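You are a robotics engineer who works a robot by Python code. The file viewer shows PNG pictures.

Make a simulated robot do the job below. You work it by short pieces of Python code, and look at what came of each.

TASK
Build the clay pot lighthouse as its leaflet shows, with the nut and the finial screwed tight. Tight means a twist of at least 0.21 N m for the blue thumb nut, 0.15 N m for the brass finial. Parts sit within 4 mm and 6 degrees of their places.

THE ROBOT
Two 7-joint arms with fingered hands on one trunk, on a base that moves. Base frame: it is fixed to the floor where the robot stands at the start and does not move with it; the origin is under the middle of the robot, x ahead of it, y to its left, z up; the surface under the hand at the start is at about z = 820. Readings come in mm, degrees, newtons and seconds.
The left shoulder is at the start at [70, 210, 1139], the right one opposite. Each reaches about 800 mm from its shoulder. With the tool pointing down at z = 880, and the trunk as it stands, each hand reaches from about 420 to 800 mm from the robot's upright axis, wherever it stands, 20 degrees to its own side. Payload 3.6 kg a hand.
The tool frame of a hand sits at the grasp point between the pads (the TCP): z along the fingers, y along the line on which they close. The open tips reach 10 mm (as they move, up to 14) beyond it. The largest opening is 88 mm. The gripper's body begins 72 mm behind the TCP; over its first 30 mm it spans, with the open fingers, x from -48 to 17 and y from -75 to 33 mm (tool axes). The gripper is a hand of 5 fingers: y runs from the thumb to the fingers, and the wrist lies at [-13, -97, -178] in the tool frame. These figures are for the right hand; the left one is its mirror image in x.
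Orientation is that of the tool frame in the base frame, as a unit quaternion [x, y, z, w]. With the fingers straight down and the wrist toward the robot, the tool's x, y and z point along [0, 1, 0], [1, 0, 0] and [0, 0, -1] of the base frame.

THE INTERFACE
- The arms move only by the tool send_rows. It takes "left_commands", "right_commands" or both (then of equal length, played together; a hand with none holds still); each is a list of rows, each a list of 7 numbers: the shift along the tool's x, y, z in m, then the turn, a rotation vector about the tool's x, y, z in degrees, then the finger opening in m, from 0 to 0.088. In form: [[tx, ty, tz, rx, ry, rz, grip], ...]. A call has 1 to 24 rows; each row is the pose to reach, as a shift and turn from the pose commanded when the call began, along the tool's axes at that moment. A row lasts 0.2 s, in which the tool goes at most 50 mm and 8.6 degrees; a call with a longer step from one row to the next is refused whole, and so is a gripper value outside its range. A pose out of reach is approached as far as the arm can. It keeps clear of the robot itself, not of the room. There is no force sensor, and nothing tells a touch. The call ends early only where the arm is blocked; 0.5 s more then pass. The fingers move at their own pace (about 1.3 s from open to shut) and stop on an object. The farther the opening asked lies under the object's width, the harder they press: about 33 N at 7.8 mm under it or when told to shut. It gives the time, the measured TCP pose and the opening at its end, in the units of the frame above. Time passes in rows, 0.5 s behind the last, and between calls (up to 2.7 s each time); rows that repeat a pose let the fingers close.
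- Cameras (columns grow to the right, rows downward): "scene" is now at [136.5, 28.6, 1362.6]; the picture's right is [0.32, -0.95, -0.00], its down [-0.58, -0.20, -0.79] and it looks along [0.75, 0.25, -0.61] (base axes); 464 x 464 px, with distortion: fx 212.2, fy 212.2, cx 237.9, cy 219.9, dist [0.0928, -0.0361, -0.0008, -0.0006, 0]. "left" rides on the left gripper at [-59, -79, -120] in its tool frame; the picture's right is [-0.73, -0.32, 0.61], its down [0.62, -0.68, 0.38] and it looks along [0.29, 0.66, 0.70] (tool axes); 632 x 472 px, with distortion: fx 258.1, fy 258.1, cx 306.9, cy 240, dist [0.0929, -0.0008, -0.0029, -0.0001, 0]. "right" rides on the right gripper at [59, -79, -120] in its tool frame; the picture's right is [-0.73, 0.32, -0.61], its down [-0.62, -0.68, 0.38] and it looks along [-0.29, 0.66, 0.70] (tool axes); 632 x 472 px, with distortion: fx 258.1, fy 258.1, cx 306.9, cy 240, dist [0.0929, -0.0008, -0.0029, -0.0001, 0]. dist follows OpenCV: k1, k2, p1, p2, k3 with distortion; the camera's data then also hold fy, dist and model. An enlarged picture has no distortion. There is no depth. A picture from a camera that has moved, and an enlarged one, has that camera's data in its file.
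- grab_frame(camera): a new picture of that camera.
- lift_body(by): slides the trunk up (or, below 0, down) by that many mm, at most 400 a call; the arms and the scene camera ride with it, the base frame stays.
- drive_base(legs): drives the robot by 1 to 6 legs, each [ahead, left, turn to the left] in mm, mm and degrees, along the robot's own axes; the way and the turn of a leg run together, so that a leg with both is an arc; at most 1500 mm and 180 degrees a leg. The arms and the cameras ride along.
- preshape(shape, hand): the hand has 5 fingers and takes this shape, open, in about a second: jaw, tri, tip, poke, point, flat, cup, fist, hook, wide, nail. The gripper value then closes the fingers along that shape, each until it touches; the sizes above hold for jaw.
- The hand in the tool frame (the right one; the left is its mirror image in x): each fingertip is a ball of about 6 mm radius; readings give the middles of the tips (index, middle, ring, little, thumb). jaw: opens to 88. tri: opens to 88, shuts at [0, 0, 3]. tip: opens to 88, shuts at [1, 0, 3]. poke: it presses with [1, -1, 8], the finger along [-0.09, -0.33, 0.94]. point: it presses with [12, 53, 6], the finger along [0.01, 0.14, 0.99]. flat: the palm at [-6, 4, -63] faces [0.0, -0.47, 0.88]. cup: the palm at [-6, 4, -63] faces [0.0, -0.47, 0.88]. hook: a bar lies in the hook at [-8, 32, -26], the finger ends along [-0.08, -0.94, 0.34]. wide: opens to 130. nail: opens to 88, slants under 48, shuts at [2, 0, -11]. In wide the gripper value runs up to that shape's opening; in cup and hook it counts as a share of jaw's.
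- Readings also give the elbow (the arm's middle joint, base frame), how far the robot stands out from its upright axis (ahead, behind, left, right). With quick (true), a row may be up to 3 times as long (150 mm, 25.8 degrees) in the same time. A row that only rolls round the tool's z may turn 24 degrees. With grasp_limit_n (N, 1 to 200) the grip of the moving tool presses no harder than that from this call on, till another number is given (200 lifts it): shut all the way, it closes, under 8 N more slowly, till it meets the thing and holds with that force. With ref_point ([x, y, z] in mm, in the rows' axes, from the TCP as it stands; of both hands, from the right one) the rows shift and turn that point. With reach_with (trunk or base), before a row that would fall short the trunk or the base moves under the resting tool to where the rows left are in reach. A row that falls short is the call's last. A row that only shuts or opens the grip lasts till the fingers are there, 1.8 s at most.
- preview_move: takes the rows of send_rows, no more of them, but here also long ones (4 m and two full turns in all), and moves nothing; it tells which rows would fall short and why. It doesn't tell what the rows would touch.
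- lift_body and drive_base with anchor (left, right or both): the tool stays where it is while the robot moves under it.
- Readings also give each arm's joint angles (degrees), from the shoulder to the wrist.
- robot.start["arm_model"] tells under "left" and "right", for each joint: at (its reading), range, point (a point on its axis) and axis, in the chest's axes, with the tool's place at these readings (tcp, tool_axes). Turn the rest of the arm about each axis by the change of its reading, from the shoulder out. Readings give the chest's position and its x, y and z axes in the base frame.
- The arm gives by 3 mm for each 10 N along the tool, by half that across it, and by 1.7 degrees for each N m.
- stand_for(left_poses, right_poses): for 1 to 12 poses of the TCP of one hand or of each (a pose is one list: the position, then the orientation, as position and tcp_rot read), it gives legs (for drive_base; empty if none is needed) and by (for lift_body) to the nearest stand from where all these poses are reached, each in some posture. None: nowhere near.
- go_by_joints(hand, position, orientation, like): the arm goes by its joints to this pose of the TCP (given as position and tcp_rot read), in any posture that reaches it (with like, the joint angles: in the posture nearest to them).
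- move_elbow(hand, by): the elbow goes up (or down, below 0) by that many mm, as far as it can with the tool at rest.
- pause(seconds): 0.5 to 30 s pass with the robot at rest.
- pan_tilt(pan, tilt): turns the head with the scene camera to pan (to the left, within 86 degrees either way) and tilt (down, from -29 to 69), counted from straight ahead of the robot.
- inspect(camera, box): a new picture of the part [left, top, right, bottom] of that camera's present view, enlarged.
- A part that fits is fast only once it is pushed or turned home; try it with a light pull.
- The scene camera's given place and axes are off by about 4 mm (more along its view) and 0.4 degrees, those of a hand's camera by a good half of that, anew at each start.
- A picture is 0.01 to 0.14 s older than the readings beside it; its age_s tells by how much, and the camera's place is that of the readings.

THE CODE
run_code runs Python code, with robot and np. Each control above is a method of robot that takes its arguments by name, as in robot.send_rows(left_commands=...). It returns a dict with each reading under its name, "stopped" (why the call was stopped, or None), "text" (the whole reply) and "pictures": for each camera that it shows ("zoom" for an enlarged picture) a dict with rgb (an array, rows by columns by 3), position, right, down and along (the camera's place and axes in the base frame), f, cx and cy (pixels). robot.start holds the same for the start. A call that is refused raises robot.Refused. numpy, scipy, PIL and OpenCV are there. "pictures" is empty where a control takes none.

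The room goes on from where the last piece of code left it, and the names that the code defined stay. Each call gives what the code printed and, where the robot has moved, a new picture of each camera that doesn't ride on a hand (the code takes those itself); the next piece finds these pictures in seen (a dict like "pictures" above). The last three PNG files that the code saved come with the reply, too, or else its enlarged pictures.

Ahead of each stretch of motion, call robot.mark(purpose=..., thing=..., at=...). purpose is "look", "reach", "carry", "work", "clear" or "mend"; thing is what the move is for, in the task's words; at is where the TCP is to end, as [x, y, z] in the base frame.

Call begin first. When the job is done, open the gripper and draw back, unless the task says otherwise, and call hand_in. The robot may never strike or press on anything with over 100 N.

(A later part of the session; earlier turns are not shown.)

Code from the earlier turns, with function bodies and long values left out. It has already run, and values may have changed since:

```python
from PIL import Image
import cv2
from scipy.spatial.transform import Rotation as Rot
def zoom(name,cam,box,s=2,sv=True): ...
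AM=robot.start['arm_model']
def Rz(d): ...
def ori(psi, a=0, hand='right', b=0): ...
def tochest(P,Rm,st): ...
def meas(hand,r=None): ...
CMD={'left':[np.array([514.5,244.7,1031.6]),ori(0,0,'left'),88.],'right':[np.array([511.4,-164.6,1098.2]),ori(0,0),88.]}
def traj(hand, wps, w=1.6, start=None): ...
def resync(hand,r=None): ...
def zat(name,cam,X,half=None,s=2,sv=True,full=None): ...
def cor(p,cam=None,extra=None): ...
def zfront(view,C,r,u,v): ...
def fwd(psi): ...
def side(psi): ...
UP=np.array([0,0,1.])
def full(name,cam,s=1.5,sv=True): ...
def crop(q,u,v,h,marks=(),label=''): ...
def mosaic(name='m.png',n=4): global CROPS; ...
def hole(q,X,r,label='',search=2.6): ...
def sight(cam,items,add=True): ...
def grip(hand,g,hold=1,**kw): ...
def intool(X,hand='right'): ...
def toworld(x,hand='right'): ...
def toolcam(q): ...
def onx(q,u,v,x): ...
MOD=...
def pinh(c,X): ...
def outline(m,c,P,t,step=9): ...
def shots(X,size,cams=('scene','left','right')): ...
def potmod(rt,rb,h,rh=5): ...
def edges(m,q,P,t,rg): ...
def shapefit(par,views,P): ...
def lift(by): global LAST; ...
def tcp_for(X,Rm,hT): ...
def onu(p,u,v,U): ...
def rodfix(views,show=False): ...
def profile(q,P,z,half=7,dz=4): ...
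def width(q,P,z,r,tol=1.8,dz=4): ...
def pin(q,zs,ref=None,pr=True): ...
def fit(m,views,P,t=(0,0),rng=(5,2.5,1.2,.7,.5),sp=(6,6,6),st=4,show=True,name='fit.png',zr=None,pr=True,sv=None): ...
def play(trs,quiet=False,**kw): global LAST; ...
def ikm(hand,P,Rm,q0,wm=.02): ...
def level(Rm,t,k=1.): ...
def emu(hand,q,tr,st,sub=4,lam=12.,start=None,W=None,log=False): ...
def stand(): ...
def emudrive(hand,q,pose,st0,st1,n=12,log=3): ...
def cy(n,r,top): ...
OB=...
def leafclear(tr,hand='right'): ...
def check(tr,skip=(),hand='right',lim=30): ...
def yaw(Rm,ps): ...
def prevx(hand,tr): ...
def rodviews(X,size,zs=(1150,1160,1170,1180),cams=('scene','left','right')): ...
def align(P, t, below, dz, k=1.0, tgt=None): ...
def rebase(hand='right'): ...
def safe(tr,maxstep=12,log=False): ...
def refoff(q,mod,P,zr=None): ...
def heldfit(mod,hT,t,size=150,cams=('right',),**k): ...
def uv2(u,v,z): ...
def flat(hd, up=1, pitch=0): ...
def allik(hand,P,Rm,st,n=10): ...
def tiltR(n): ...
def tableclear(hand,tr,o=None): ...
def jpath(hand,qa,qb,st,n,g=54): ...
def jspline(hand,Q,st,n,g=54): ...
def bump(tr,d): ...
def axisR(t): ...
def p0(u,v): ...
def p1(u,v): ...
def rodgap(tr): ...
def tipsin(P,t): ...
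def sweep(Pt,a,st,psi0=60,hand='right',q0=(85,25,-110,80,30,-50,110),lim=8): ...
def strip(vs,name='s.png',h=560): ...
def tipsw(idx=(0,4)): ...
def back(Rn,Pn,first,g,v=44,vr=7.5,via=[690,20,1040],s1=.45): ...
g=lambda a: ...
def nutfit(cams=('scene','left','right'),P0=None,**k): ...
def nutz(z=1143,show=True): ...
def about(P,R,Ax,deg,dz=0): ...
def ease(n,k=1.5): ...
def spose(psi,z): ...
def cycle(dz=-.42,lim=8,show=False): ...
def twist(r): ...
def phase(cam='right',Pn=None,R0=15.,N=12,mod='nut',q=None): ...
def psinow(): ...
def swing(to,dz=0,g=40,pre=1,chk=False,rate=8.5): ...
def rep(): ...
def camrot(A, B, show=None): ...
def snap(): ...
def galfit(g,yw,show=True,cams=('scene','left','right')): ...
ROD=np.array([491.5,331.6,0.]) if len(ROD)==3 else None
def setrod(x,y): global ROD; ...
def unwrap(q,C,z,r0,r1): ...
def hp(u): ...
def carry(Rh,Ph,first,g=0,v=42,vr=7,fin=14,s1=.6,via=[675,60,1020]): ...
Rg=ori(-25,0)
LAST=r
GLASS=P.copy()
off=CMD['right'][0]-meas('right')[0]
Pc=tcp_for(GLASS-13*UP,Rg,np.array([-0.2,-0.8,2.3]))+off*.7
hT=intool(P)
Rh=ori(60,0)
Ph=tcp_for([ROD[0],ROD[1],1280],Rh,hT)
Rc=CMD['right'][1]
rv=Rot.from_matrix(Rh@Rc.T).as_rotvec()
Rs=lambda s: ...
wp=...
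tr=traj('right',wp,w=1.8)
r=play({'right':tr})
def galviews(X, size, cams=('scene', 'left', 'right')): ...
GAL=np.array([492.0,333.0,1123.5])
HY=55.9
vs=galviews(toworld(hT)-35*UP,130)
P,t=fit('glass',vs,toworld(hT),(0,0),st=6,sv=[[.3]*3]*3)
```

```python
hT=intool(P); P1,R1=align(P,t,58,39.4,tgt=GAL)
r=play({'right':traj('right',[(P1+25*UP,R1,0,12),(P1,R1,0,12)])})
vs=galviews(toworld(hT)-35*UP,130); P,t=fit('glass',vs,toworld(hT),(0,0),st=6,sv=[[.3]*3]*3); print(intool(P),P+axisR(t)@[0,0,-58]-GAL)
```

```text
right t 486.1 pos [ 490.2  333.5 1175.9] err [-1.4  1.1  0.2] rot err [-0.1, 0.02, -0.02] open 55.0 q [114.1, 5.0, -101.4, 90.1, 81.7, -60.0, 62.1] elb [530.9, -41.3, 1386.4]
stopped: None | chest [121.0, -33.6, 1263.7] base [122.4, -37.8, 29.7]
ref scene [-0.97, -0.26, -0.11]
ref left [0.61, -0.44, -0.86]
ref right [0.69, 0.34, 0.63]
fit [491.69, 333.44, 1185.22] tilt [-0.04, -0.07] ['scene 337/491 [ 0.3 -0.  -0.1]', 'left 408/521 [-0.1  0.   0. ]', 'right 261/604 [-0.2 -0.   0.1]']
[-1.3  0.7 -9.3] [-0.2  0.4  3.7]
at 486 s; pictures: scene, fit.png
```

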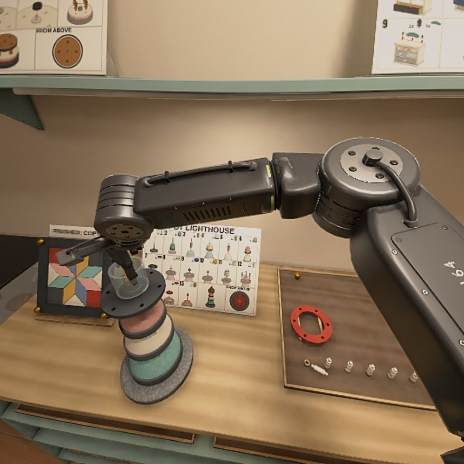

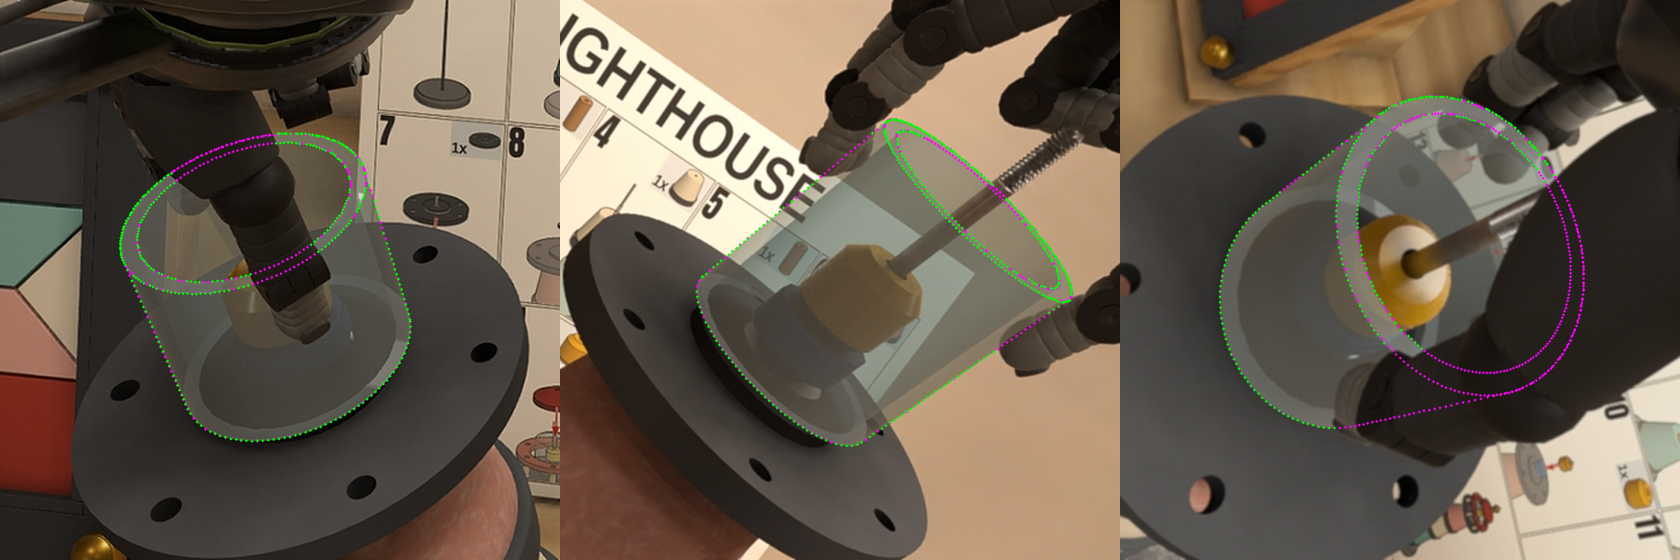

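```python
hT=intool(P); P1=CMD['right'][0]+[0.2,-0.3,-8.0]
r=play({'right':traj('right',[(P1,R1,0,3)])})
vs=galviews(toworld(hT)-35*UP,130); P,t=fit('glass',vs,toworld(hT),(0,0),st=6,sv=[[.3]*3]*3); print(intool(P),P+axisR(t)@[0,0,-58]-GAL)
```

```text
right t 487.4 pos [ 491.7  331.8 1166.7] err [-0.1 -0.3 -1. ] rot err [-0.1, 0.02, -0.02] open 54.8 q [113.4, 5.1, -101.9, 90.7, 80.6, -59.5, 62.9] elb [533.3, -42.5, 1381.9]
stopped: None | chest [120.7, -33.6, 1263.7] base [122.4, -37.8, 29.7]
ref scene [-1.03, -0.29, -0.05]
ref left [0.66, -0.51, -0.96]
ref right [-0.41, 0.1, -0.29]
fit [491.79, 333.15, 1177.68] tilt [-0.09, 0.17] ['scene 322/485 [ 0.2  0.1 -0.2]', 'left 389/531 [-0.2  0.1  0. ]', 'right 250/606 [ 0.  -0.2  0.2]']
[  0.7   1.2 -11. ] [-0.4  0.1 -3.8]
at 487 s; pictures: scene, fit.png
```

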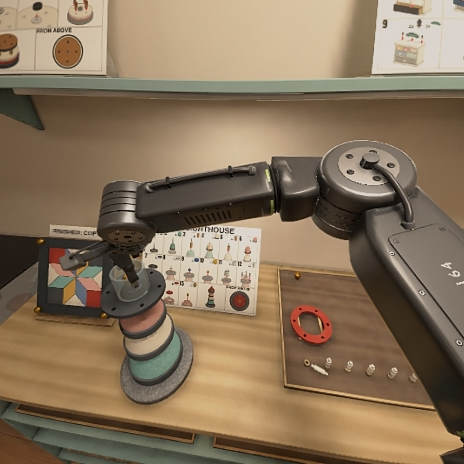

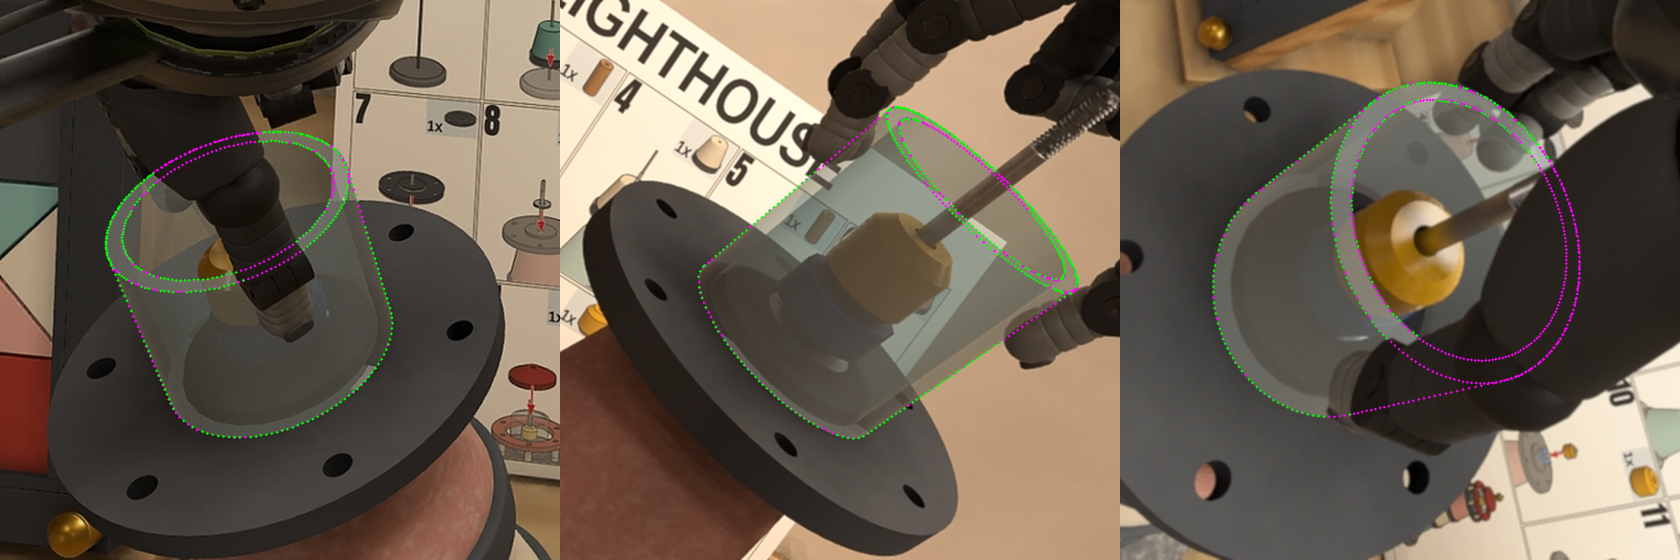

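```python
q1=zat('p','scene',np.array([630,-168,850.]),20,sv=False); q2=zat('p2','scene',np.array([603,-100,835.]),20,sv=False); q3=zat('p3','left',np.array([630,-168,850.]),20,sv=False)
def cut(q,X,w=130,s=560):
    u=pinh(cor(q),np.array(X,float)[None])[0]; M=np.array([[s/(2*w),0,s/2-u[0]*s/(2*w)],[0,s/(2*w),s/2-u[1]*s/(2*w)]]); return cv2.warpAffine(q['rgb'],M,(s,s),flags=cv2.INTER_CUBIC)
Image.fromarray(np.hstack([cut(q1,[630,-168,850.],200),cut(q2,[603,-100,835.],260),cut(q3,[630,-168,850.],200)])).save('s.png')
zoom('lf','scene',[178,268,258,318]); zoom('lf2','right',[330,120,520,262])
```

```text
at 487 s; pictures: s.png, lf.png, lf2.png
```

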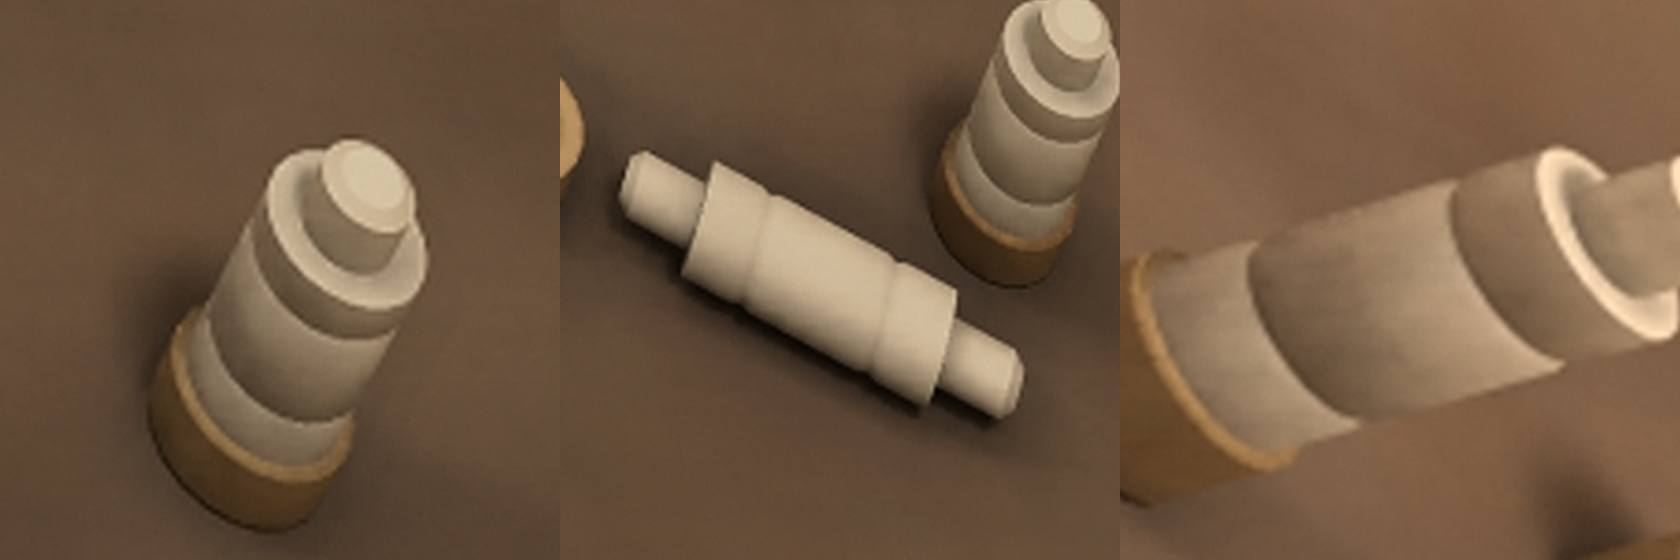

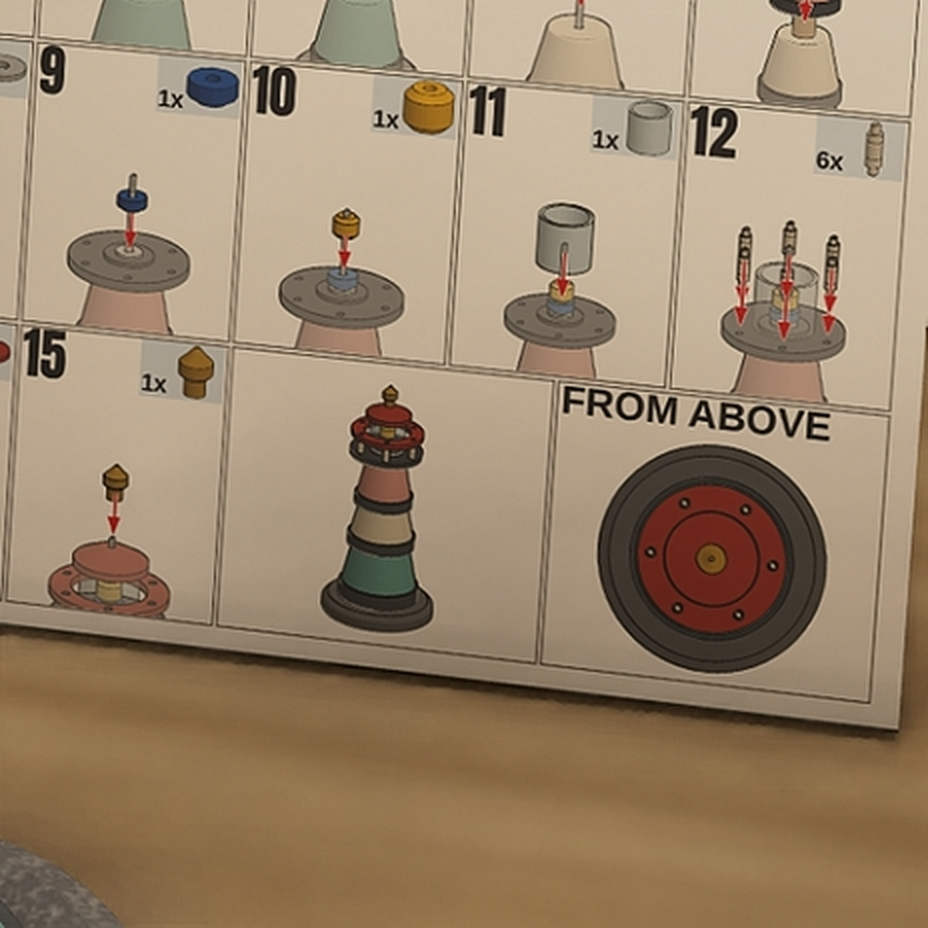

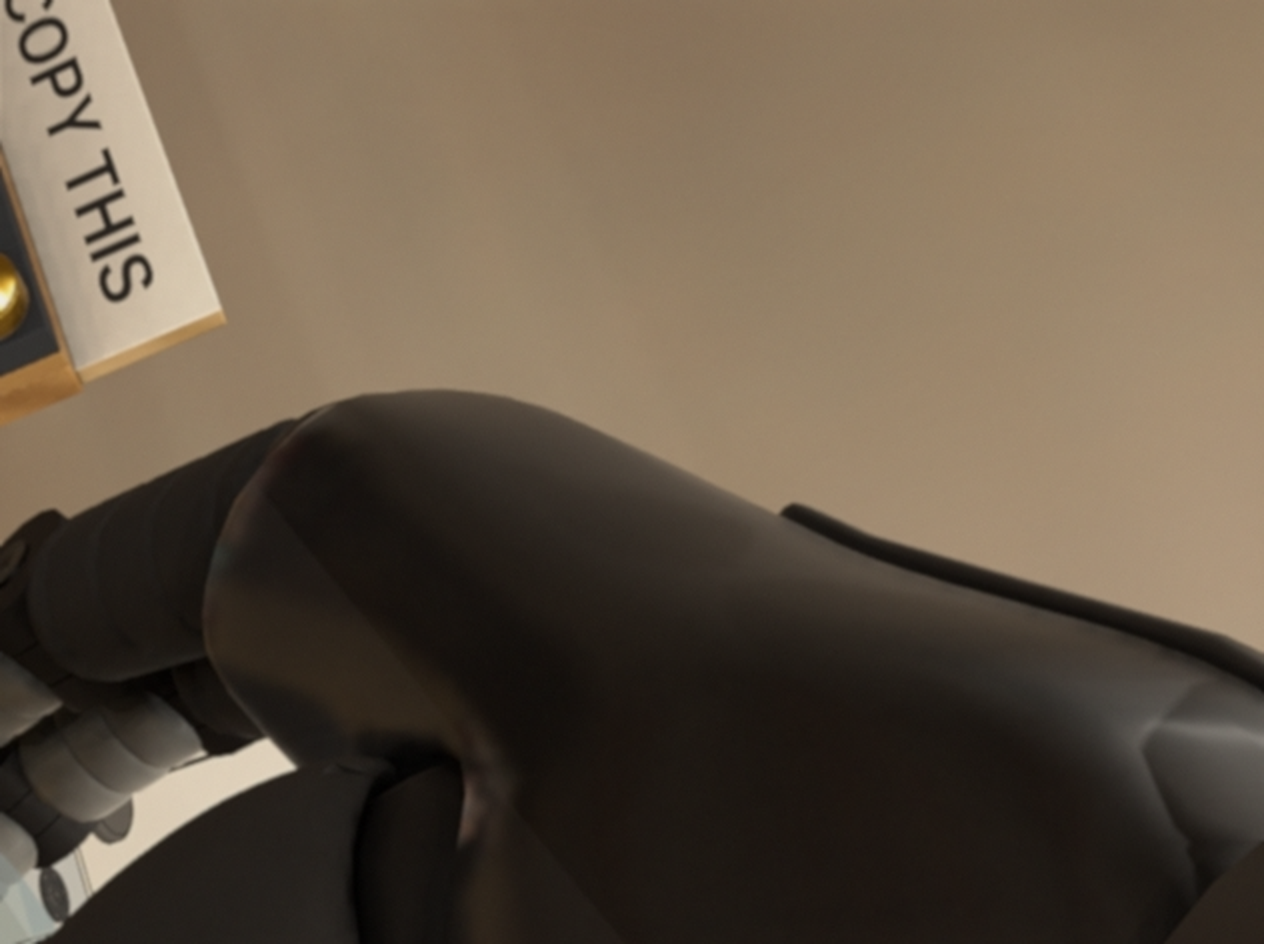

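```python
def caps(pts,n=4):
    out=[]
    for a,b in zip(pts[:-1],pts[1:]): out+=[np.array(a)+(np.array(b)-np.array(a,float))*k/n for k in range(n)]
    return out+[np.array(pts[-1],float)]
def tipmodel(g=10):
    h=g/2+6
    return np.array(caps([(0,h,3,6.5),(1,h+9,-14,8),(3,h+19,-35,9),(8,30,-72,11)])+caps([(0,-h,2,6.5),(0,-h-11,-18,8.5),(0,-h-17,-47,11),(-3,-36,-75,18)])
      +caps([(-7,-3,-44,6.5),(-8,-2,-30,8),(-8,20,-22,8.5),(-8,32,-68,10)])+caps([(-21,-5,-50,6.5),(-21,-2,-35,8),(-22,20,-26,8.5),(-23,30,-70,10)])+caps([(-31,-6,-55,6.5),(-33,-2,-40,7.5),(-35,16,-35,8),(-38,24,-72,10)])
      +[np.array(x,float) for x in [(2,10,-80,17),(-32,10,-80,17),(2,-20,-88,17),(-32,-20,-88,17),(59,-79,-124,24),(-13,-65,-135,45)]])
def gap(P,R,cyl,g=10,M=None):
    M=tipmodel(g) if M is None else M; c=M[:,:3]@R.T+P; x,y,r,z0,z1=cyl; dh=np.hypot(c[:,0]-x,c[:,1]-y)-r; dz=np.maximum(c[:,2]-z1,z0-c[:,2])
    return float((np.where((dh>0)&(dz>0),np.hypot(dh,dz),np.maximum(dh,dz))-M[:,3]).min())
OB['glass']=(GAL[0],GAL[1],31,1119,1178)
def HOLE(k): a=np.radians(HY+60*k); return GAL+[51.2*np.cos(a),51.2*np.sin(a),-4]
st=stand(); lo,hi=np.array(AM['right']['range']).T
for k in range(6):
    th=(HY+60*k)%360; print('hole',k,round(th),HOLE(k))
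    for typ,a in (('A',0),('A',20),('A',45),('B',-25),('B',-35)):
        row=[]
        for dl in (-30,-20,-10,0,10,20,30):
            psi=(th+(90 if typ=='A' else -90)+dl+180)%360-180
            if not -50<psi<150: continue
            R_=ori(psi,a); P_=tcp_for(HOLE(k)+20*UP,R_,np.array([0,0,2.5])); q,e=ikm('right',*tochest(P_,R_,st),np.array([110,10,-100,88,85,-55,60.+60-psi]))
            row.append('%d:g%.0f/%s'%(psi,min(gap(P_,R_,OB['glass'],20),gap(P_,R_,OB['rod'],20)),('m%.0f q4=%.0f'%(np.minimum(q-lo,hi-q).min(),q[3]) if e<1 else 'X')))
        if row: print('  ',typ,a,row)
```

```text
hole 0 56 [ 520.7  375.4 1119.5]
   A 0 ['115:g4/m19 q4=51', '125:g9/m14 q4=41', '135:g13/m4 q4=24', '145:g16/X']
   A 20 ['115:g8/X', '125:g11/X', '135:g14/X', '145:g16/X']
   A 45 ['115:g8/X', '125:g11/X', '135:g14/X', '145:g16/X']
   B -25 ['-44:g3/X', '-34:g5/X', '-24:g7/X', '-14:g8/X', '-4:g8/X']
   B -35 ['-44:g10/X', '-34:g12/X', '-24:g14/X', '-14:g11/X', '-4:g8/X']
hole 1 116 [ 469.6  379.1 1119.5]
   B -25 ['-4:g-3/X', '5:g1/X', '15:g3/X', '25:g5/X', '35:g7/X', '45:g8/X', '55:g8/m0 q4=67']
   B -35 ['-4:g4/X', '5:g7/X', '15:g10/X', '25:g12/X', '35:g14/X', '45:g11/X', '55:g8/X']
hole 2 176 [ 440.9  336.7 1119.5]
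   B -25 ['55:g-3/m3 q4=84', '65:g1/m8 q4=89', '75:g3/m14 q4=93', '85:g5/m19 q4=96', '95:g7/m23 q4=98', '105:g8/m26 q4=99', '115:g8/m29 q4=99']
   B -35 ['55:g4/X', '65:g7/m2 q4=86', '75:g10/m7 q4=92', '85:g12/m14 q4=97', '95:g14/m19 q4=101', '105:g11/m24 q4=103', '115:g8/m29 q4=104']
hole 3 236 [ 463.3  290.6 1119.5]
   A 0 ['-44:g13/X', '-34:g16/X', '-24:g13/X', '-14:g8/m0 q4=79', '-4:g2/m2 q4=84']
   A 20 ['-44:g14/X', '-34:g16/m0 q4=86', '-24:g13/m2 q4=92', '-14:g10/m8 q4=98', '-4:g8/m13 q4=102']
   A 45 ['-44:g14/X', '-34:g16/X', '-24:g13/X', '-14:g10/X', '-4:g8/X']
   B -25 ['115:g-3/m34 q4=108', '125:g1/m38 q4=106', '135:g3/m37 q4=103', '145:g5/m32 q4=99']
   B -35 ['115:g4/m31 q4=113', '125:g7/m32 q4=112', '135:g10/m34 q4=110', '145:g12/m38 q4=106']
hole 4 296 [ 514.4  286.9 1119.5]
   A 0 ['-4:g4/m7 q4=82', '5:g9/m11 q4=87', '15:g13/m16 q4=91', '25:g16/m20 q4=94', '35:g13/m20 q4=97', '45:g8/m20 q4=98', '55:g2/m22 q4=99']
   A 20 ['-4:g8/m18 q4=100', '5:g11/m20 q4=103', '15:g14/m20 q4=105', '25:g16/m20 q4=106', '35:g13/m24 q4=105', '45:g10/m30 q4=104', '55:g8/m34 q4=101']
   A 45 ['-4:g8/m4 q4=116', '5:g11/m13 q4=117', '15:g14/m20 q4=117', '25:g16/m28 q4=115', '35:g13/m32 q4=112', '45:g10/m38 q4=106', '55:g8/m44 q4=100']
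hole 5 356 [ 543.1  329.3 1119.5]
   A 0 ['55:g4/m24 q4=84', '65:g9/m27 q4=83', '75:g13/m29 q4=82', '85:g16/m29 q4=79', '95:g13/m27 q4=75', '105:g8/m22 q4=70', '115:g2/m20 q4=64']
   A 20 ['55:g8/m35 q4=86', '65:g11/m33 q4=81', '75:g14/m29 q4=75', '85:g16/m23 q4=68', '95:g13/m19 q4=59', '105:g10/m15 q4=48', '115:g8/m2 q4=32']
   A 45 ['55:g8/m45 q4=85', '65:g11/m35 q4=76', '75:g14/m24 q4=65', '85:g16/m18 q4=51', '95:g13/m2 q4=29', '105:g10/X', '115:g8/X']
at 487 s; pictures: none, as the robot has not moved
```

```python
def evalh(k,psi,a,st,q0=None):
    R_=ori(psi,a); P_=tcp_for(HOLE(k)+20*UP,R_,np.array([0,0,2.5])); q,e=ikm('right',*tochest(P_,R_,st),np.array([115,10,-100,88,85,-55,60.+60-psi]) if q0 is None else q0)
    return min(gap(P_,R_,OB['glass'],20),gap(P_,R_,OB['rod'],20)),(np.minimum(q-lo,hi-q).min() if e<1 else -e),q
for s_ in (st,(*st[:3],1330),(*st[:3],1395),(100,60,30,1263),(100,60,30,1340),(85,150,30,1263),(85,150,30,1340),(122,-38,50,1263),(122,-38,50,1340)):
    print(np.round(s_))
    for a in (-22,-28):
        print('   ',a,['%d:g%.0f m%.0f'%(psi,*evalh(1,psi,a,s_)[:2]) for psi in (36,46,56,66,76)])
```

```text
[ 122.  -38.   30. 1264.]
    -22 ['36:g5 m-18', '46:g7 m-2', '56:g7 m2', '66:g5 m7', '76:g2 m12']
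    -28 ['36:g9 m-32', '46:g10 m-15', '56:g8 m0', '66:g5 m3', '76:g3 m9']
[ 122.  -38.   30. 1330.]
    -22 ['36:g5 m-18', '46:g7 m-2', '56:g7 m1', '66:g5 m6', '76:g2 m12']
    -28 ['36:g9 m-33', '46:g10 m-16', '56:g8 m0', '66:g5 m3', '76:g3 m8']
[ 122.  -38.   30. 1395.]
    -22 ['36:g5 m-19', '46:g7 m-3', '56:g7 m1', '66:g5 m6', '76:g2 m11']
    -28 ['36:g9 m-34', '46:g10 m-17', '56:g8 m0', '66:g5 m2', '76:g3 m8']
[ 100   60   30 1263]
    -22 ['36:g5 m7', '46:g7 m12', '56:g7 m17', '66:g5 m20', '76:g2 m20']
    -28 ['36:g9 m3', '46:g10 m8', '56:g8 m13', '66:g5 m18', '76:g3 m20']
[ 100   60   30 1340]
    -22 ['36:g5 m6', '46:g7 m10', '56:g7 m15', '66:g5 m20', '76:g2 m20']
    -28 ['36:g9 m2', '46:g10 m6', '56:g8 m11', '66:g5 m16', '76:g3 m20']
[  85  150   30 1263]
    -22 ['36:g5 m18', '46:g7 m20', '56:g7 m20', '66:g5 m20', '76:g2 m20']
    -28 ['36:g9 m14', '46:g10 m19', '56:g8 m20', '66:g5 m20', '76:g3 m19']
[  85  150   30 1340]
    -22 ['36:g5 m16', '46:g7 m18', '56:g7 m19', '66:g5 m20', '76:g2 m20']
    -28 ['36:g9 m12', '46:g10 m15', '56:g8 m17', '66:g5 m19', '76:g3 m19']
[ 122  -38   50 1263]
    -22 ['36:g5 m8', '46:g7 m13', '56:g7 m17', '66:g5 m20', '76:g2 m20']
    -28 ['36:g9 m3', '46:g10 m9', '56:g8 m14', '66:g5 m18', '76:g3 m20']
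[ 122  -38   50 1340]
    -22 ['36:g5 m8', '46:g7 m12', '56:g7 m16', '66:g5 m19', '76:g2 m20']
    -28 ['36:g9 m4', '46:g10 m9', '56:g8 m13', '66:g5 m17', '76:g3 m19']
at 487 s; pictures: none, as the robot has not moved
```

```python
plan={1:(50,-27),2:(95,-30),0:(130,0),5:(85,10),3:(-14,20),4:(26,45)}
POST={2:(619,-115),3:(629,-167),4:(640,-220),5:(650,-271),6:(661,-324)}
for s_ in ((105,45,30,1263),(108,20,38,1263),(100,70,33,1263),(112,-5,42,1263)):
    print(s_,{k:'g%.0f m%.0f'%evalh(k,*v,s_)[:2] for k,v in plan.items()})
    o=[]
    for k,psi,a in ((6,0,-27),(5,10,-30),(4,10,0),(3,10,10),(2,0,20)):
        R_=ori(psi,a); q,e=ikm('right',*tochest(np.array([*POST[k],858.]),R_,s_),np.array([70,90,-100,115,25,-50,100.])); o.append('p%d m%.0f e%.0f'%(k,np.minimum(q-lo,hi-q).min(),e))
    for a in (-45,-35):
        q,e=ikm('right',*tochest(np.array([603,-98,837.]),ori(-11.5,a),s_),np.array([70,60,-100,115,25,-70,100.])); o.append('p1 a%d m%.0f e%.0f'%(a,np.minimum(q-lo,hi-q).min(),e))
    print('   ',o); o=emudrive('left',LAST['left_joint angles'],CMD['left'],stand(),s_,log=0); print('    left',o[-1][0].round(),round(o[-1][1]))
```

```text
(105, 45, 30, 1263) {1: 'g10 m8', 2: 'g10 m20', 0: 'g11 m19', 5: 'g16 m29', 3: 'g10 m11', 4: 'g16 m16'}
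    ['p6 m30 e0', 'p5 m24 e0', 'p4 m33 e0', 'p3 m31 e0', 'p2 m27 e0', 'p1 a-45 m0 e30', 'p1 a-35 m0 e14']
    left [ 111.  131. -104.  126.  133.  -63.   24.] 0
(108, 20, 38, 1263) {1: 'g10 m11', 2: 'g10 m20', 0: 'g11 m19', 5: 'g16 m30', 3: 'g10 m9', 4: 'g16 m13'}
    ['p6 m29 e0', 'p5 m22 e0', 'p4 m28 e0', 'p3 m20 e0', 'p2 m23 e0', 'p1 a-45 m0 e36', 'p1 a-35 m0 e22']
    left [ 114.  115. -110.  119.  135.  -59.   22.] 0
(100, 70, 33, 1263) {1: 'g10 m14', 2: 'g10 m18', 0: 'g11 m19', 5: 'g16 m30', 3: 'g10 m7', 4: 'g16 m10'}
    ['p6 m34 e0', 'p5 m30 e0', 'p4 m28 e0', 'p3 m22 e0', 'p2 m23 e0', 'p1 a-45 m0 e31', 'p1 a-35 m0 e15']
    left [ 110.  128. -105.  132.  131.  -58.   27.] 0
(112, -5, 42, 1263) {1: 'g10 m12', 2: 'g10 m20', 0: 'g11 m19', 5: 'g16 m31', 3: 'g10 m9', 4: 'g16 m13'}
    ['p6 m26 e0', 'p5 m19 e0', 'p4 m21 e0', 'p3 m20 e0', 'p2 m21 e0', 'p1 a-45 m0 e39', 'p1 a-35 m0 e25']
    left [ 115.  105. -115.  112.  139.  -59.   18.] 0
at 487 s; pictures: none, as the robot has not moved
```

```python
Pc,Rc,_=CMD['right']; S2=(100,70,29.7); Rp=ori(5,-27); dv=np.array([S2[0]-stand()[0],S2[1]-stand()[1],0])
Pp=np.array([*POST[6],905.])-dv
tr=traj('right',back(Rp,Pp,[(Pc+30*UP,Rc,80,16),(Pc+[12,-10,62],Rc,76,24),(Pc+[60,-75,62],Rc,60,36)],30,via=[680,-20,1080],s1=.5),start=[Pc,Rc,80],w=1.8)
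M=tipmodel(70); print([round(min(gap(a,b,OB['rod'],M=M),gap(a,b,OB['glass'],M=M))) for a,b,_ in tr[:9]]); check(tr[6:],lim=50); safe(tr,14,log=5)
robot.mark(purpose='clear',thing='glass cylinder',at=(Pc+62*UP).tolist())
r=grip('right',80); assert r['right_opening']<84
robot.mark(purpose='reach',thing='post',at=[*POST[6],858])
r=play({'right':tr})
def drive(S,anchor='left'):
    global LAST
    st0=stand(); d=Rz(-st0[2])@[S[0]-st0[0],S[1]-st0[1],0]; e=CMD['right'][0]-meas('right')[0]
    r=robot.drive_base(legs=[[float(d[0]),float(d[1]),float(S[2]-st0[2])]],anchor=anchor); LAST=r; print(r['stopped'],stand(),r['left_position'],r['right_position'],r['left_joint angles'])
    st1=stand(); resync('left')
    if anchor!='both': CMD['right'][1]=Rz(st1[2]-st0[2])@CMD['right'][1]
    CMD['right'][0]=meas('right')[0]+e*.5
drive(S2)
r=robot.preshape(shape='tip',hand='right'); LAST=r; CMD['right'][2]=88
vs=galviews(GAL+25*UP,130,('scene','left')); P,t=fit('glass',vs,GAL+54*UP,(0,0),st=6,sv=[[.3]*3]*2); print(P+axisR(t)@[0,0,-58]-GAL)
strip(shots(np.array([*POST[6],850.]),70))
```

```text
[-3, -3, 12, 30, 39, 55, 74, 102, 134]
near: {} leaflet/wall (106, 247) floor 66
   [ 114.    5. -102.   90.   81.  -60.   62.] err 0 step 1 [ 531.  -46. 1384.]
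   [118.  17. -98.  95.  88. -63.  53.] err 0 step 6 [ 550. -110. 1402.]
   [ 118.   44. -110.  118.   74.  -67.   61.] err 0 step 5 [ 568. -247. 1369.]
   [ 116.   70. -124.  127.   53.  -71.   61.] err 0 step 6 [ 529. -372. 1304.]
   [ 111.  103. -132.  126.   31.  -65.   49.] err 0 step 5 [ 404. -469. 1229.]
   [ 108.  114. -138.  108.   20.  -48.   48.] err 0 step 2 [ 346. -485. 1210.]
   [ 108.  114. -138.  108.   20.  -48.   48.] err 0 step 2 [ 346. -485. 1210.]
emu step 7.0 err 0.0 end [ 108.  114. -138.  108.   20.  -48.   48.]
26 rows; every row is in reach
opening 80.6 tips [[7.0, 45.8, 2.9], [-7.3, 46.1, 2.6], [-19.7, -6.0, -48.0], [-30.3, -6.9, -51.8], [-0.3, -46.9, 2.3]] pos err [ 0.2 -0.4 -1.2]
right t 496.3 pos [ 684.7 -430.3  905.7] err [1.3 1.5 0.7] rot err [0.04, 0.33, 0.18] open 30.2 q [91.1, 107.2, -129.3, 107.5, 17.9, -45.9, 60.1] elb [373.3, -477.2, 1247.5]
stopped: None | chest [119.9, -36.6, 1266.6] base [122.4, -37.8, 29.7]
None (99.1, 70.2, 30.0, 1260.3) [173.6, 493.4, 1153.9] [661.7, -324.6, 904.9] [108.1, 133.5, -102.1, 131.9, 132.5, -60.3, 26.0]
ref scene [-0.86, -0.23, -0.12]
ref left [1.16, -0.06, -0.59]
fit [491.88, 332.68, 1177.6] tilt [-0.11, 0.13] ['scene 432/515 [-0.  -0.1 -0.1]', 'left 388/521 [0.  0.1 0.1]']
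[-0.3 -0.4 -3.9]
at 507 s; pictures: scene, fit.png, s.png
```

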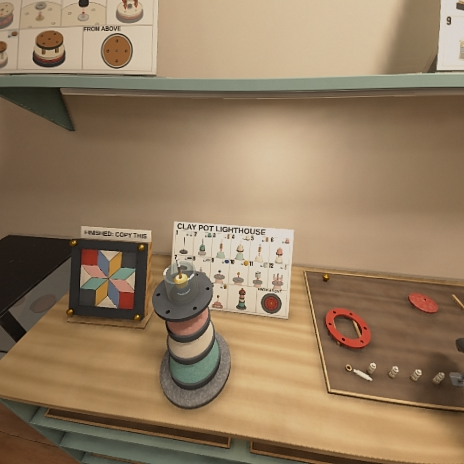

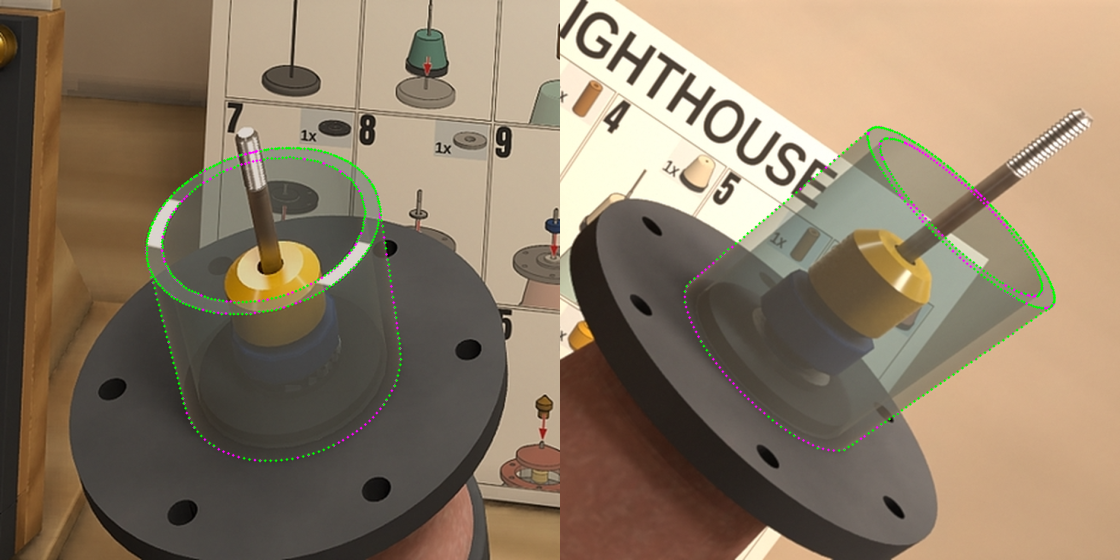

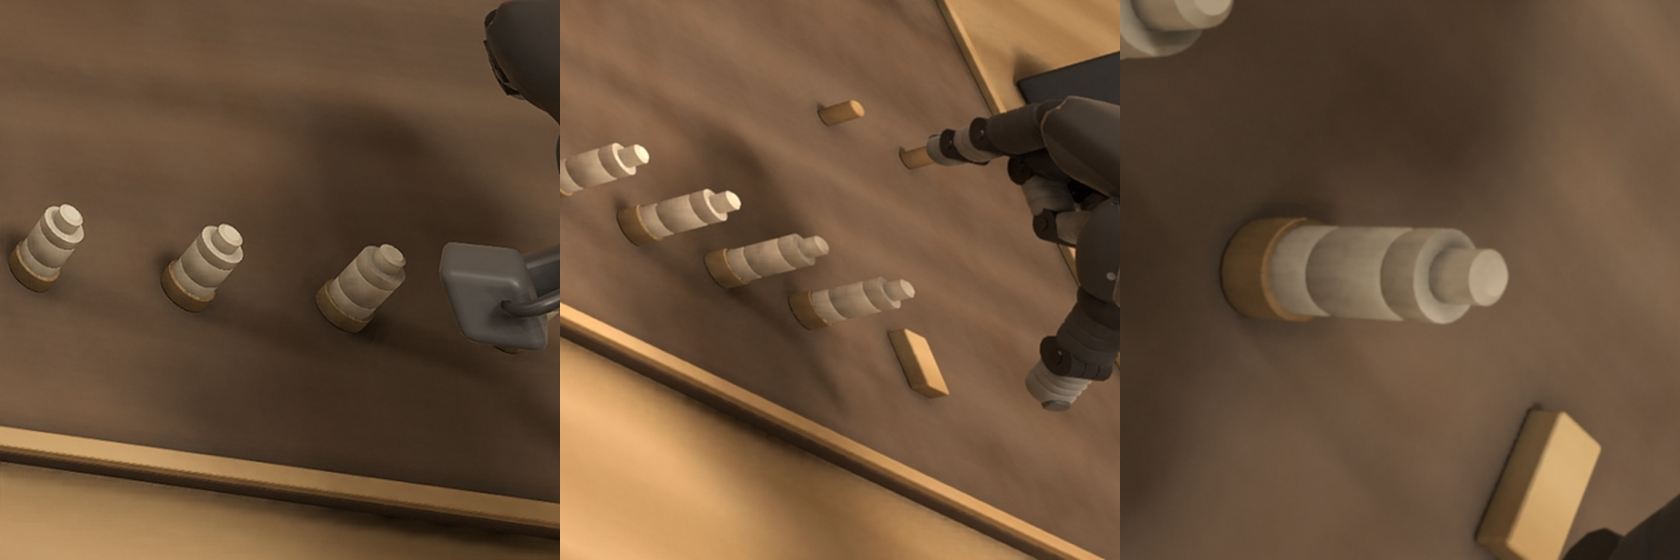

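```python
def postmod(rb=6.,rp=3.5,pl=8.,L=42.,cup=False):
    pcs=[[(rp-.8,0),(rp,-.8),(rp,-pl)],[(rb,-pl),(rb,-L+pl)]]
    pcs+=[[(7.5,-L+pl),(7.5,-L)]] if cup else [[(rp,-L+pl),(rp,-L+.8),(rp-.8,-L)]]
    return dict(pieces=pcs,circ=[(rp,-.8)])
vs=shots(np.array([*POST[6],850.]),60)
for rb,pl,L in ((6,8,42),(6,7,40),(6,7.5,41),(6.3,8,42),(6.3,7,42),(6,7,42)):
    print(rb,pl,L,end=' '); P,t=fit(postmod(rb,3.5,pl,L,True),vs,[*POST[6],869],(0,0),st=.3,show=False,zr=(-33,1))
P,t=fit(postmod(cup=True),vs,[*POST[6],869],(0,0),st=.3)
```

```text
6 8 42 fit [659.52, -325.03, 870.83] tilt [-0.07, -0.03] ['scene 3/30 [ 0.1  0.2 -0.1]', 'left 32/48 [0.3 0.  0.2]', 'right 130/143 [-0.1 -0.1  0. ]']
6 7 40 fit [659.59, -325.16, 870.7] tilt [0.0, -0.01] ['scene 3/31 [ 0.   0.1 -0.1]', 'left 32/49 [0.4 0.  0.2]', 'right 127/151 [-0.1 -0.   0. ]']
6 7.5 41 fit [659.57, -325.1, 870.69] tilt [0.01, 0.0] ['scene 4/28 [ 0.   0.3 -0.2]', 'left 34/47 [0.3 0.  0.2]', 'right 137/142 [-0.1 -0.1  0. ]']
6.3 8 42 fit [661.81, -327.64, 867.92] tilt [-0.05, -0.07] ['scene 5/31 [ 0.1  0.7 -0.4]', 'left 24/48 [ 0.4 -0.5  1.5]', 'right 123/140 [-0.1 -0.1 -0.2]']
6.3 7 42 fit [662.86, -328.95, 866.76] tilt [0.01, -0.08] ['scene 3/28 [ 0.   0.3 -0.2]', 'left 22/49 [ 0.4 -0.7  1.9]', 'right 98/142 [-0.1 -0.  -0.3]']
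6 7 42 fit [659.59, -325.12, 870.69] tilt [0.0, -0.02] ['scene 4/29 [ 0.1  0.3 -0.2]', 'left 31/49 [ 0.3 -0.   0.2]', 'right 126/143 [-0.1 -0.1  0. ]']
fit [660.22, -325.82, 869.93] tilt [-0.17, -0.13] ['scene 5/54 [-0.   0.5 -0.4]', 'left 37/67 [ 0.5 -0.4  0.7]', 'right 142/204 [-0.1 -0.1 -0. ]']
at 511 s; pictures: fit.png
```

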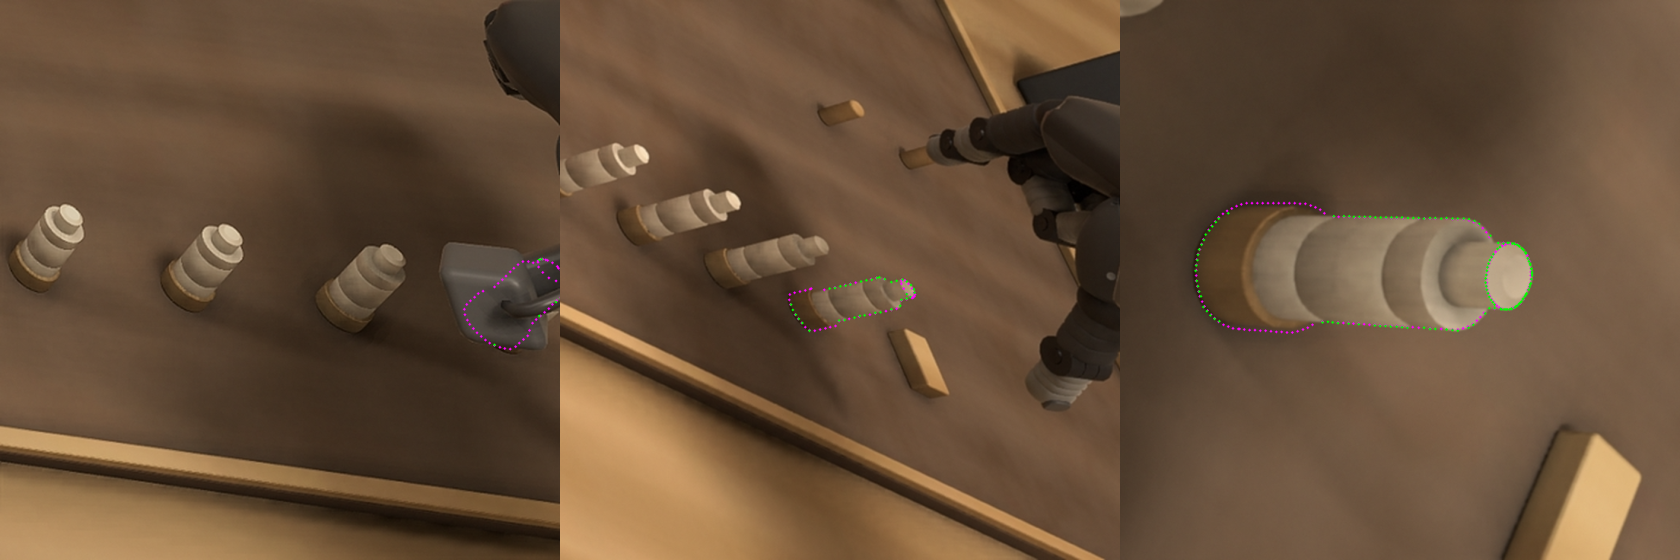

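```python
MOD['post']=postmod(6,3.5,7.5,42); MOD['postcup']=postmod(6,3.5,7.5,42,True); MOD['postcup']['pieces'][2]=[(7,-34.5),(7,-42)]
MID=np.array([0.5,0,2.8]); PT=np.array([659.6,-325.1,870.7]); Rp=CMD['right'][1]
off=CMD['right'][0]-meas('right')[0]; Pc=tcp_for(PT-15*UP,Rp,MID)+off*.7
tr=traj('right',[(Pc+22*UP,Rp,26,14),(Pc,Rp,26,8)]); tr=[(a,b,26) for a,b,_ in tr]; safe(tr); r=play({'right':tr}); print(r['right_fingertips'])
vs=shots(PT-18*UP,60,('left','right')); P,t=fit('postcup',vs,PT,(0,0),st=.3); print(P-np.mean(tipsw(),0),intool(P-15*UP))
```

```text
emu step 3.2 err 0.0 end [  87.  100. -136.  102.    9.  -43.   76.]
7 rows; every row is in reach
right t 515.4 pos [ 659.7 -322.   858.4] err [0.6 2.6 0.2] rot err [0.03, 0.33, -0.12] open 26.6 q [74.5, 97.8, -125.6, 102.1, 8.6, -42.5, 80.1] elb [399.7, -353.6, 1252.0]
stopped: None | chest [98.0, 69.5, 1261.4] base [99.1, 70.2, 30.0]
[[0.3, 18.1, 3.2], [-7.4, -3.4, -39.6], [-22.1, -6.0, -45.8], [-30.0, -7.4, -51.5], [-0.1, -19.9, 1.4]]
fit [659.84, -326.46, 871.88] tilt [0.03, 0.08] ['left 50/65 [ 0.7  0.9 -1.4]', 'right 170/219 [-0.1 -0.2  0.2]']
[ 1.  -3.4 15.6] [-3.3 -0.3  3.4]
at 515 s; pictures: scene, fit.png
```

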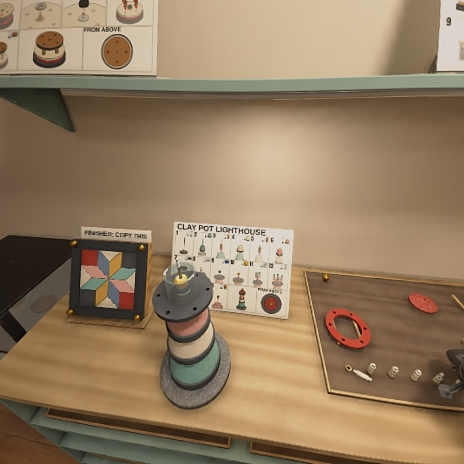

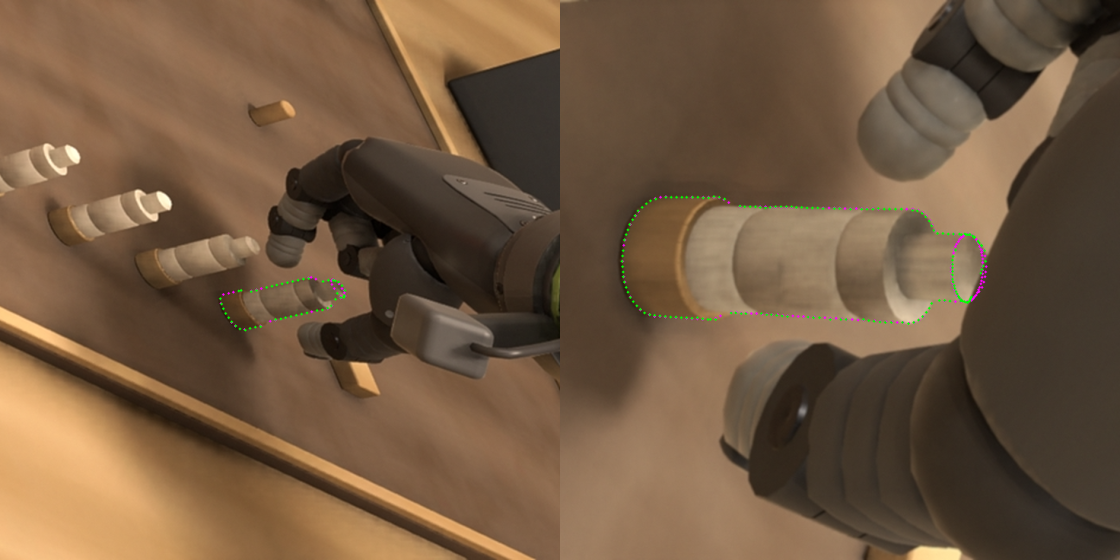

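```python
def pickfix(P,dep=15):
    Rp=CMD['right'][1]; e=Rp@(intool(P-dep*UP)-MID); e[2]*=.5; return CMD['right'][0]+e
Pc=pickfix(P); r=play({'right':traj('right',[(Pc,Rp,22,4)],w=1)})
vs=shots(PT-18*UP,60,('left','right')); P,t=fit('postcup',vs,PT,(0,0),st=.3,show=False); print(intool(P-15*UP))
assert np.abs(intool(P-15*UP)-MID).max()<1.8
hT=intool(P); r=grip('right',0,hold=1,grasp_limit_n=6)
robot.mark(purpose='carry',thing='post',at=(HOLE(1)+22*UP).tolist())
r=play({'right':traj('right',[(Pc+[0,0,12],Rp,0,5),(Pc+[0,0,55],Rp,0,18)])}); print(r['right_fingertips'])
vs=shots(toworld(hT)-20*UP,60); P,t=fit('post',vs,toworld(hT),(0,0),st=8); print(intool(P))
```

```text
right t 516.2 pos [ 660.5 -325.3  858. ] err [ 1.4  2.9 -0.8] rot err [0.03, 0.33, -0.12] open 23.8 q [74.4, 98.0, -125.6, 101.8, 8.5, -42.0, 80.0] elb [399.1, -354.8, 1253.6]
stopped: None | chest [97.8, 69.3, 1261.4] base [99.1, 70.2, 30.0]
fit [659.19, -325.3, 872.08] tilt [0.01, 0.01] ['left 52/65 [ 0.6  0.4 -1. ]', 'right 183/222 [-0.1 -0.1  0.2]']
[ 0.5 -1.3  0.8]
Traceback (most recent call last):
  File "code192", line 5, in <module>
    assert np.abs(intool(P-15*UP)-MID).max()<1.8
           ^^^^^^^^^^^^^^^^^^^^^^^^^^^^^^^^^^^^^
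AssertionError
at 516 s; pictures: scene, 1433_zoom.png, 1435_zoom.png
```

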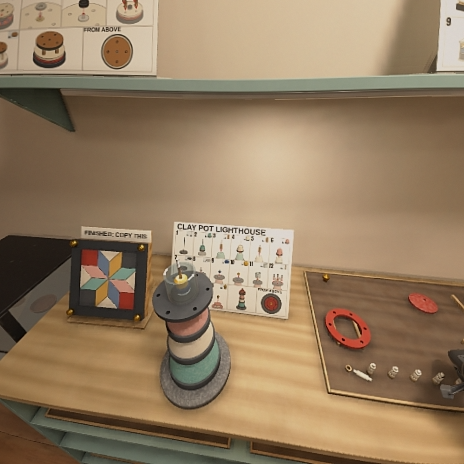

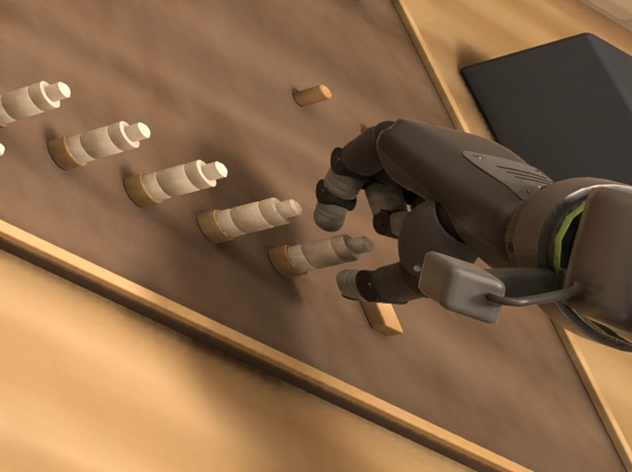

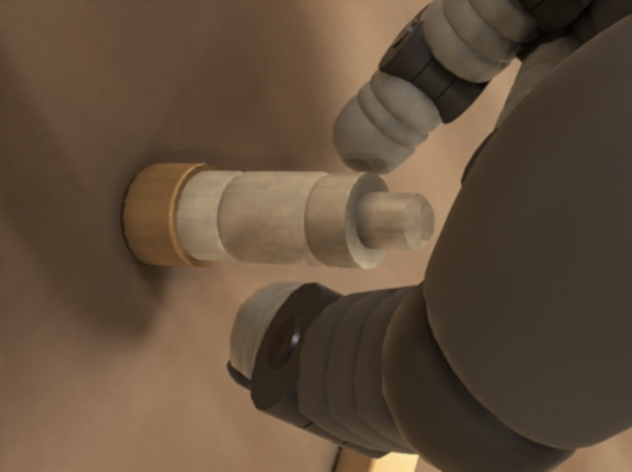

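```python
hT=intool(P); r=grip('right',0,hold=1,grasp_limit_n=6)
robot.mark(purpose='carry',thing='post',at=(HOLE(1)+22*UP).tolist())
r=play({'right':traj('right',[(Pc+[0,0,12],Rp,0,5),(Pc+[0,0,55],Rp,0,18)])}); print(r['right_fingertips'])
vs=shots(toworld(hT)-20*UP,60); P,t=fit('post',vs,toworld(hT),(0,0),st=8); print(intool(P))
```

```text
opening 9.6 tips [[1.2, 8.8, 3.4], [-6.9, -3.0, -44.9], [-20.7, -6.0, -50.3], [-30.1, -7.1, -55.7], [0.0, -11.4, 2.0]] pos err [ 1.4  2.9 -0.8]
right t 519.8 pos [ 658.6 -325.1  914.7] err [-0.5  3.1  0.9] rot err [0.03, 0.33, -0.12] open 8.2 q [73.5, 106.5, -114.5, 109.3, 18.7, -44.6, 64.4] elb [361.1, -369.9, 1265.3]
stopped: None | chest [97.8, 69.3, 1261.4] base [99.1, 70.2, 30.0]
[[1.2, 8.8, 3.4], [-7.1, -2.2, -49.1], [-21.3, -4.0, -53.9], [-30.3, -5.3, -59.3], [-0.3, -10.3, 2.4]]
fit [659.2, -324.87, 927.18] tilt [-0.5, 2.85] ['scene 0/0 [0. 0. 0.]', 'left 34/68 [1.5 0.7 0.7]', 'right 119/208 [-0.2 -0.1 -0.1]']
[ -5.5   0.5 -11.2]
at 520 s; pictures: scene, fit.png
```

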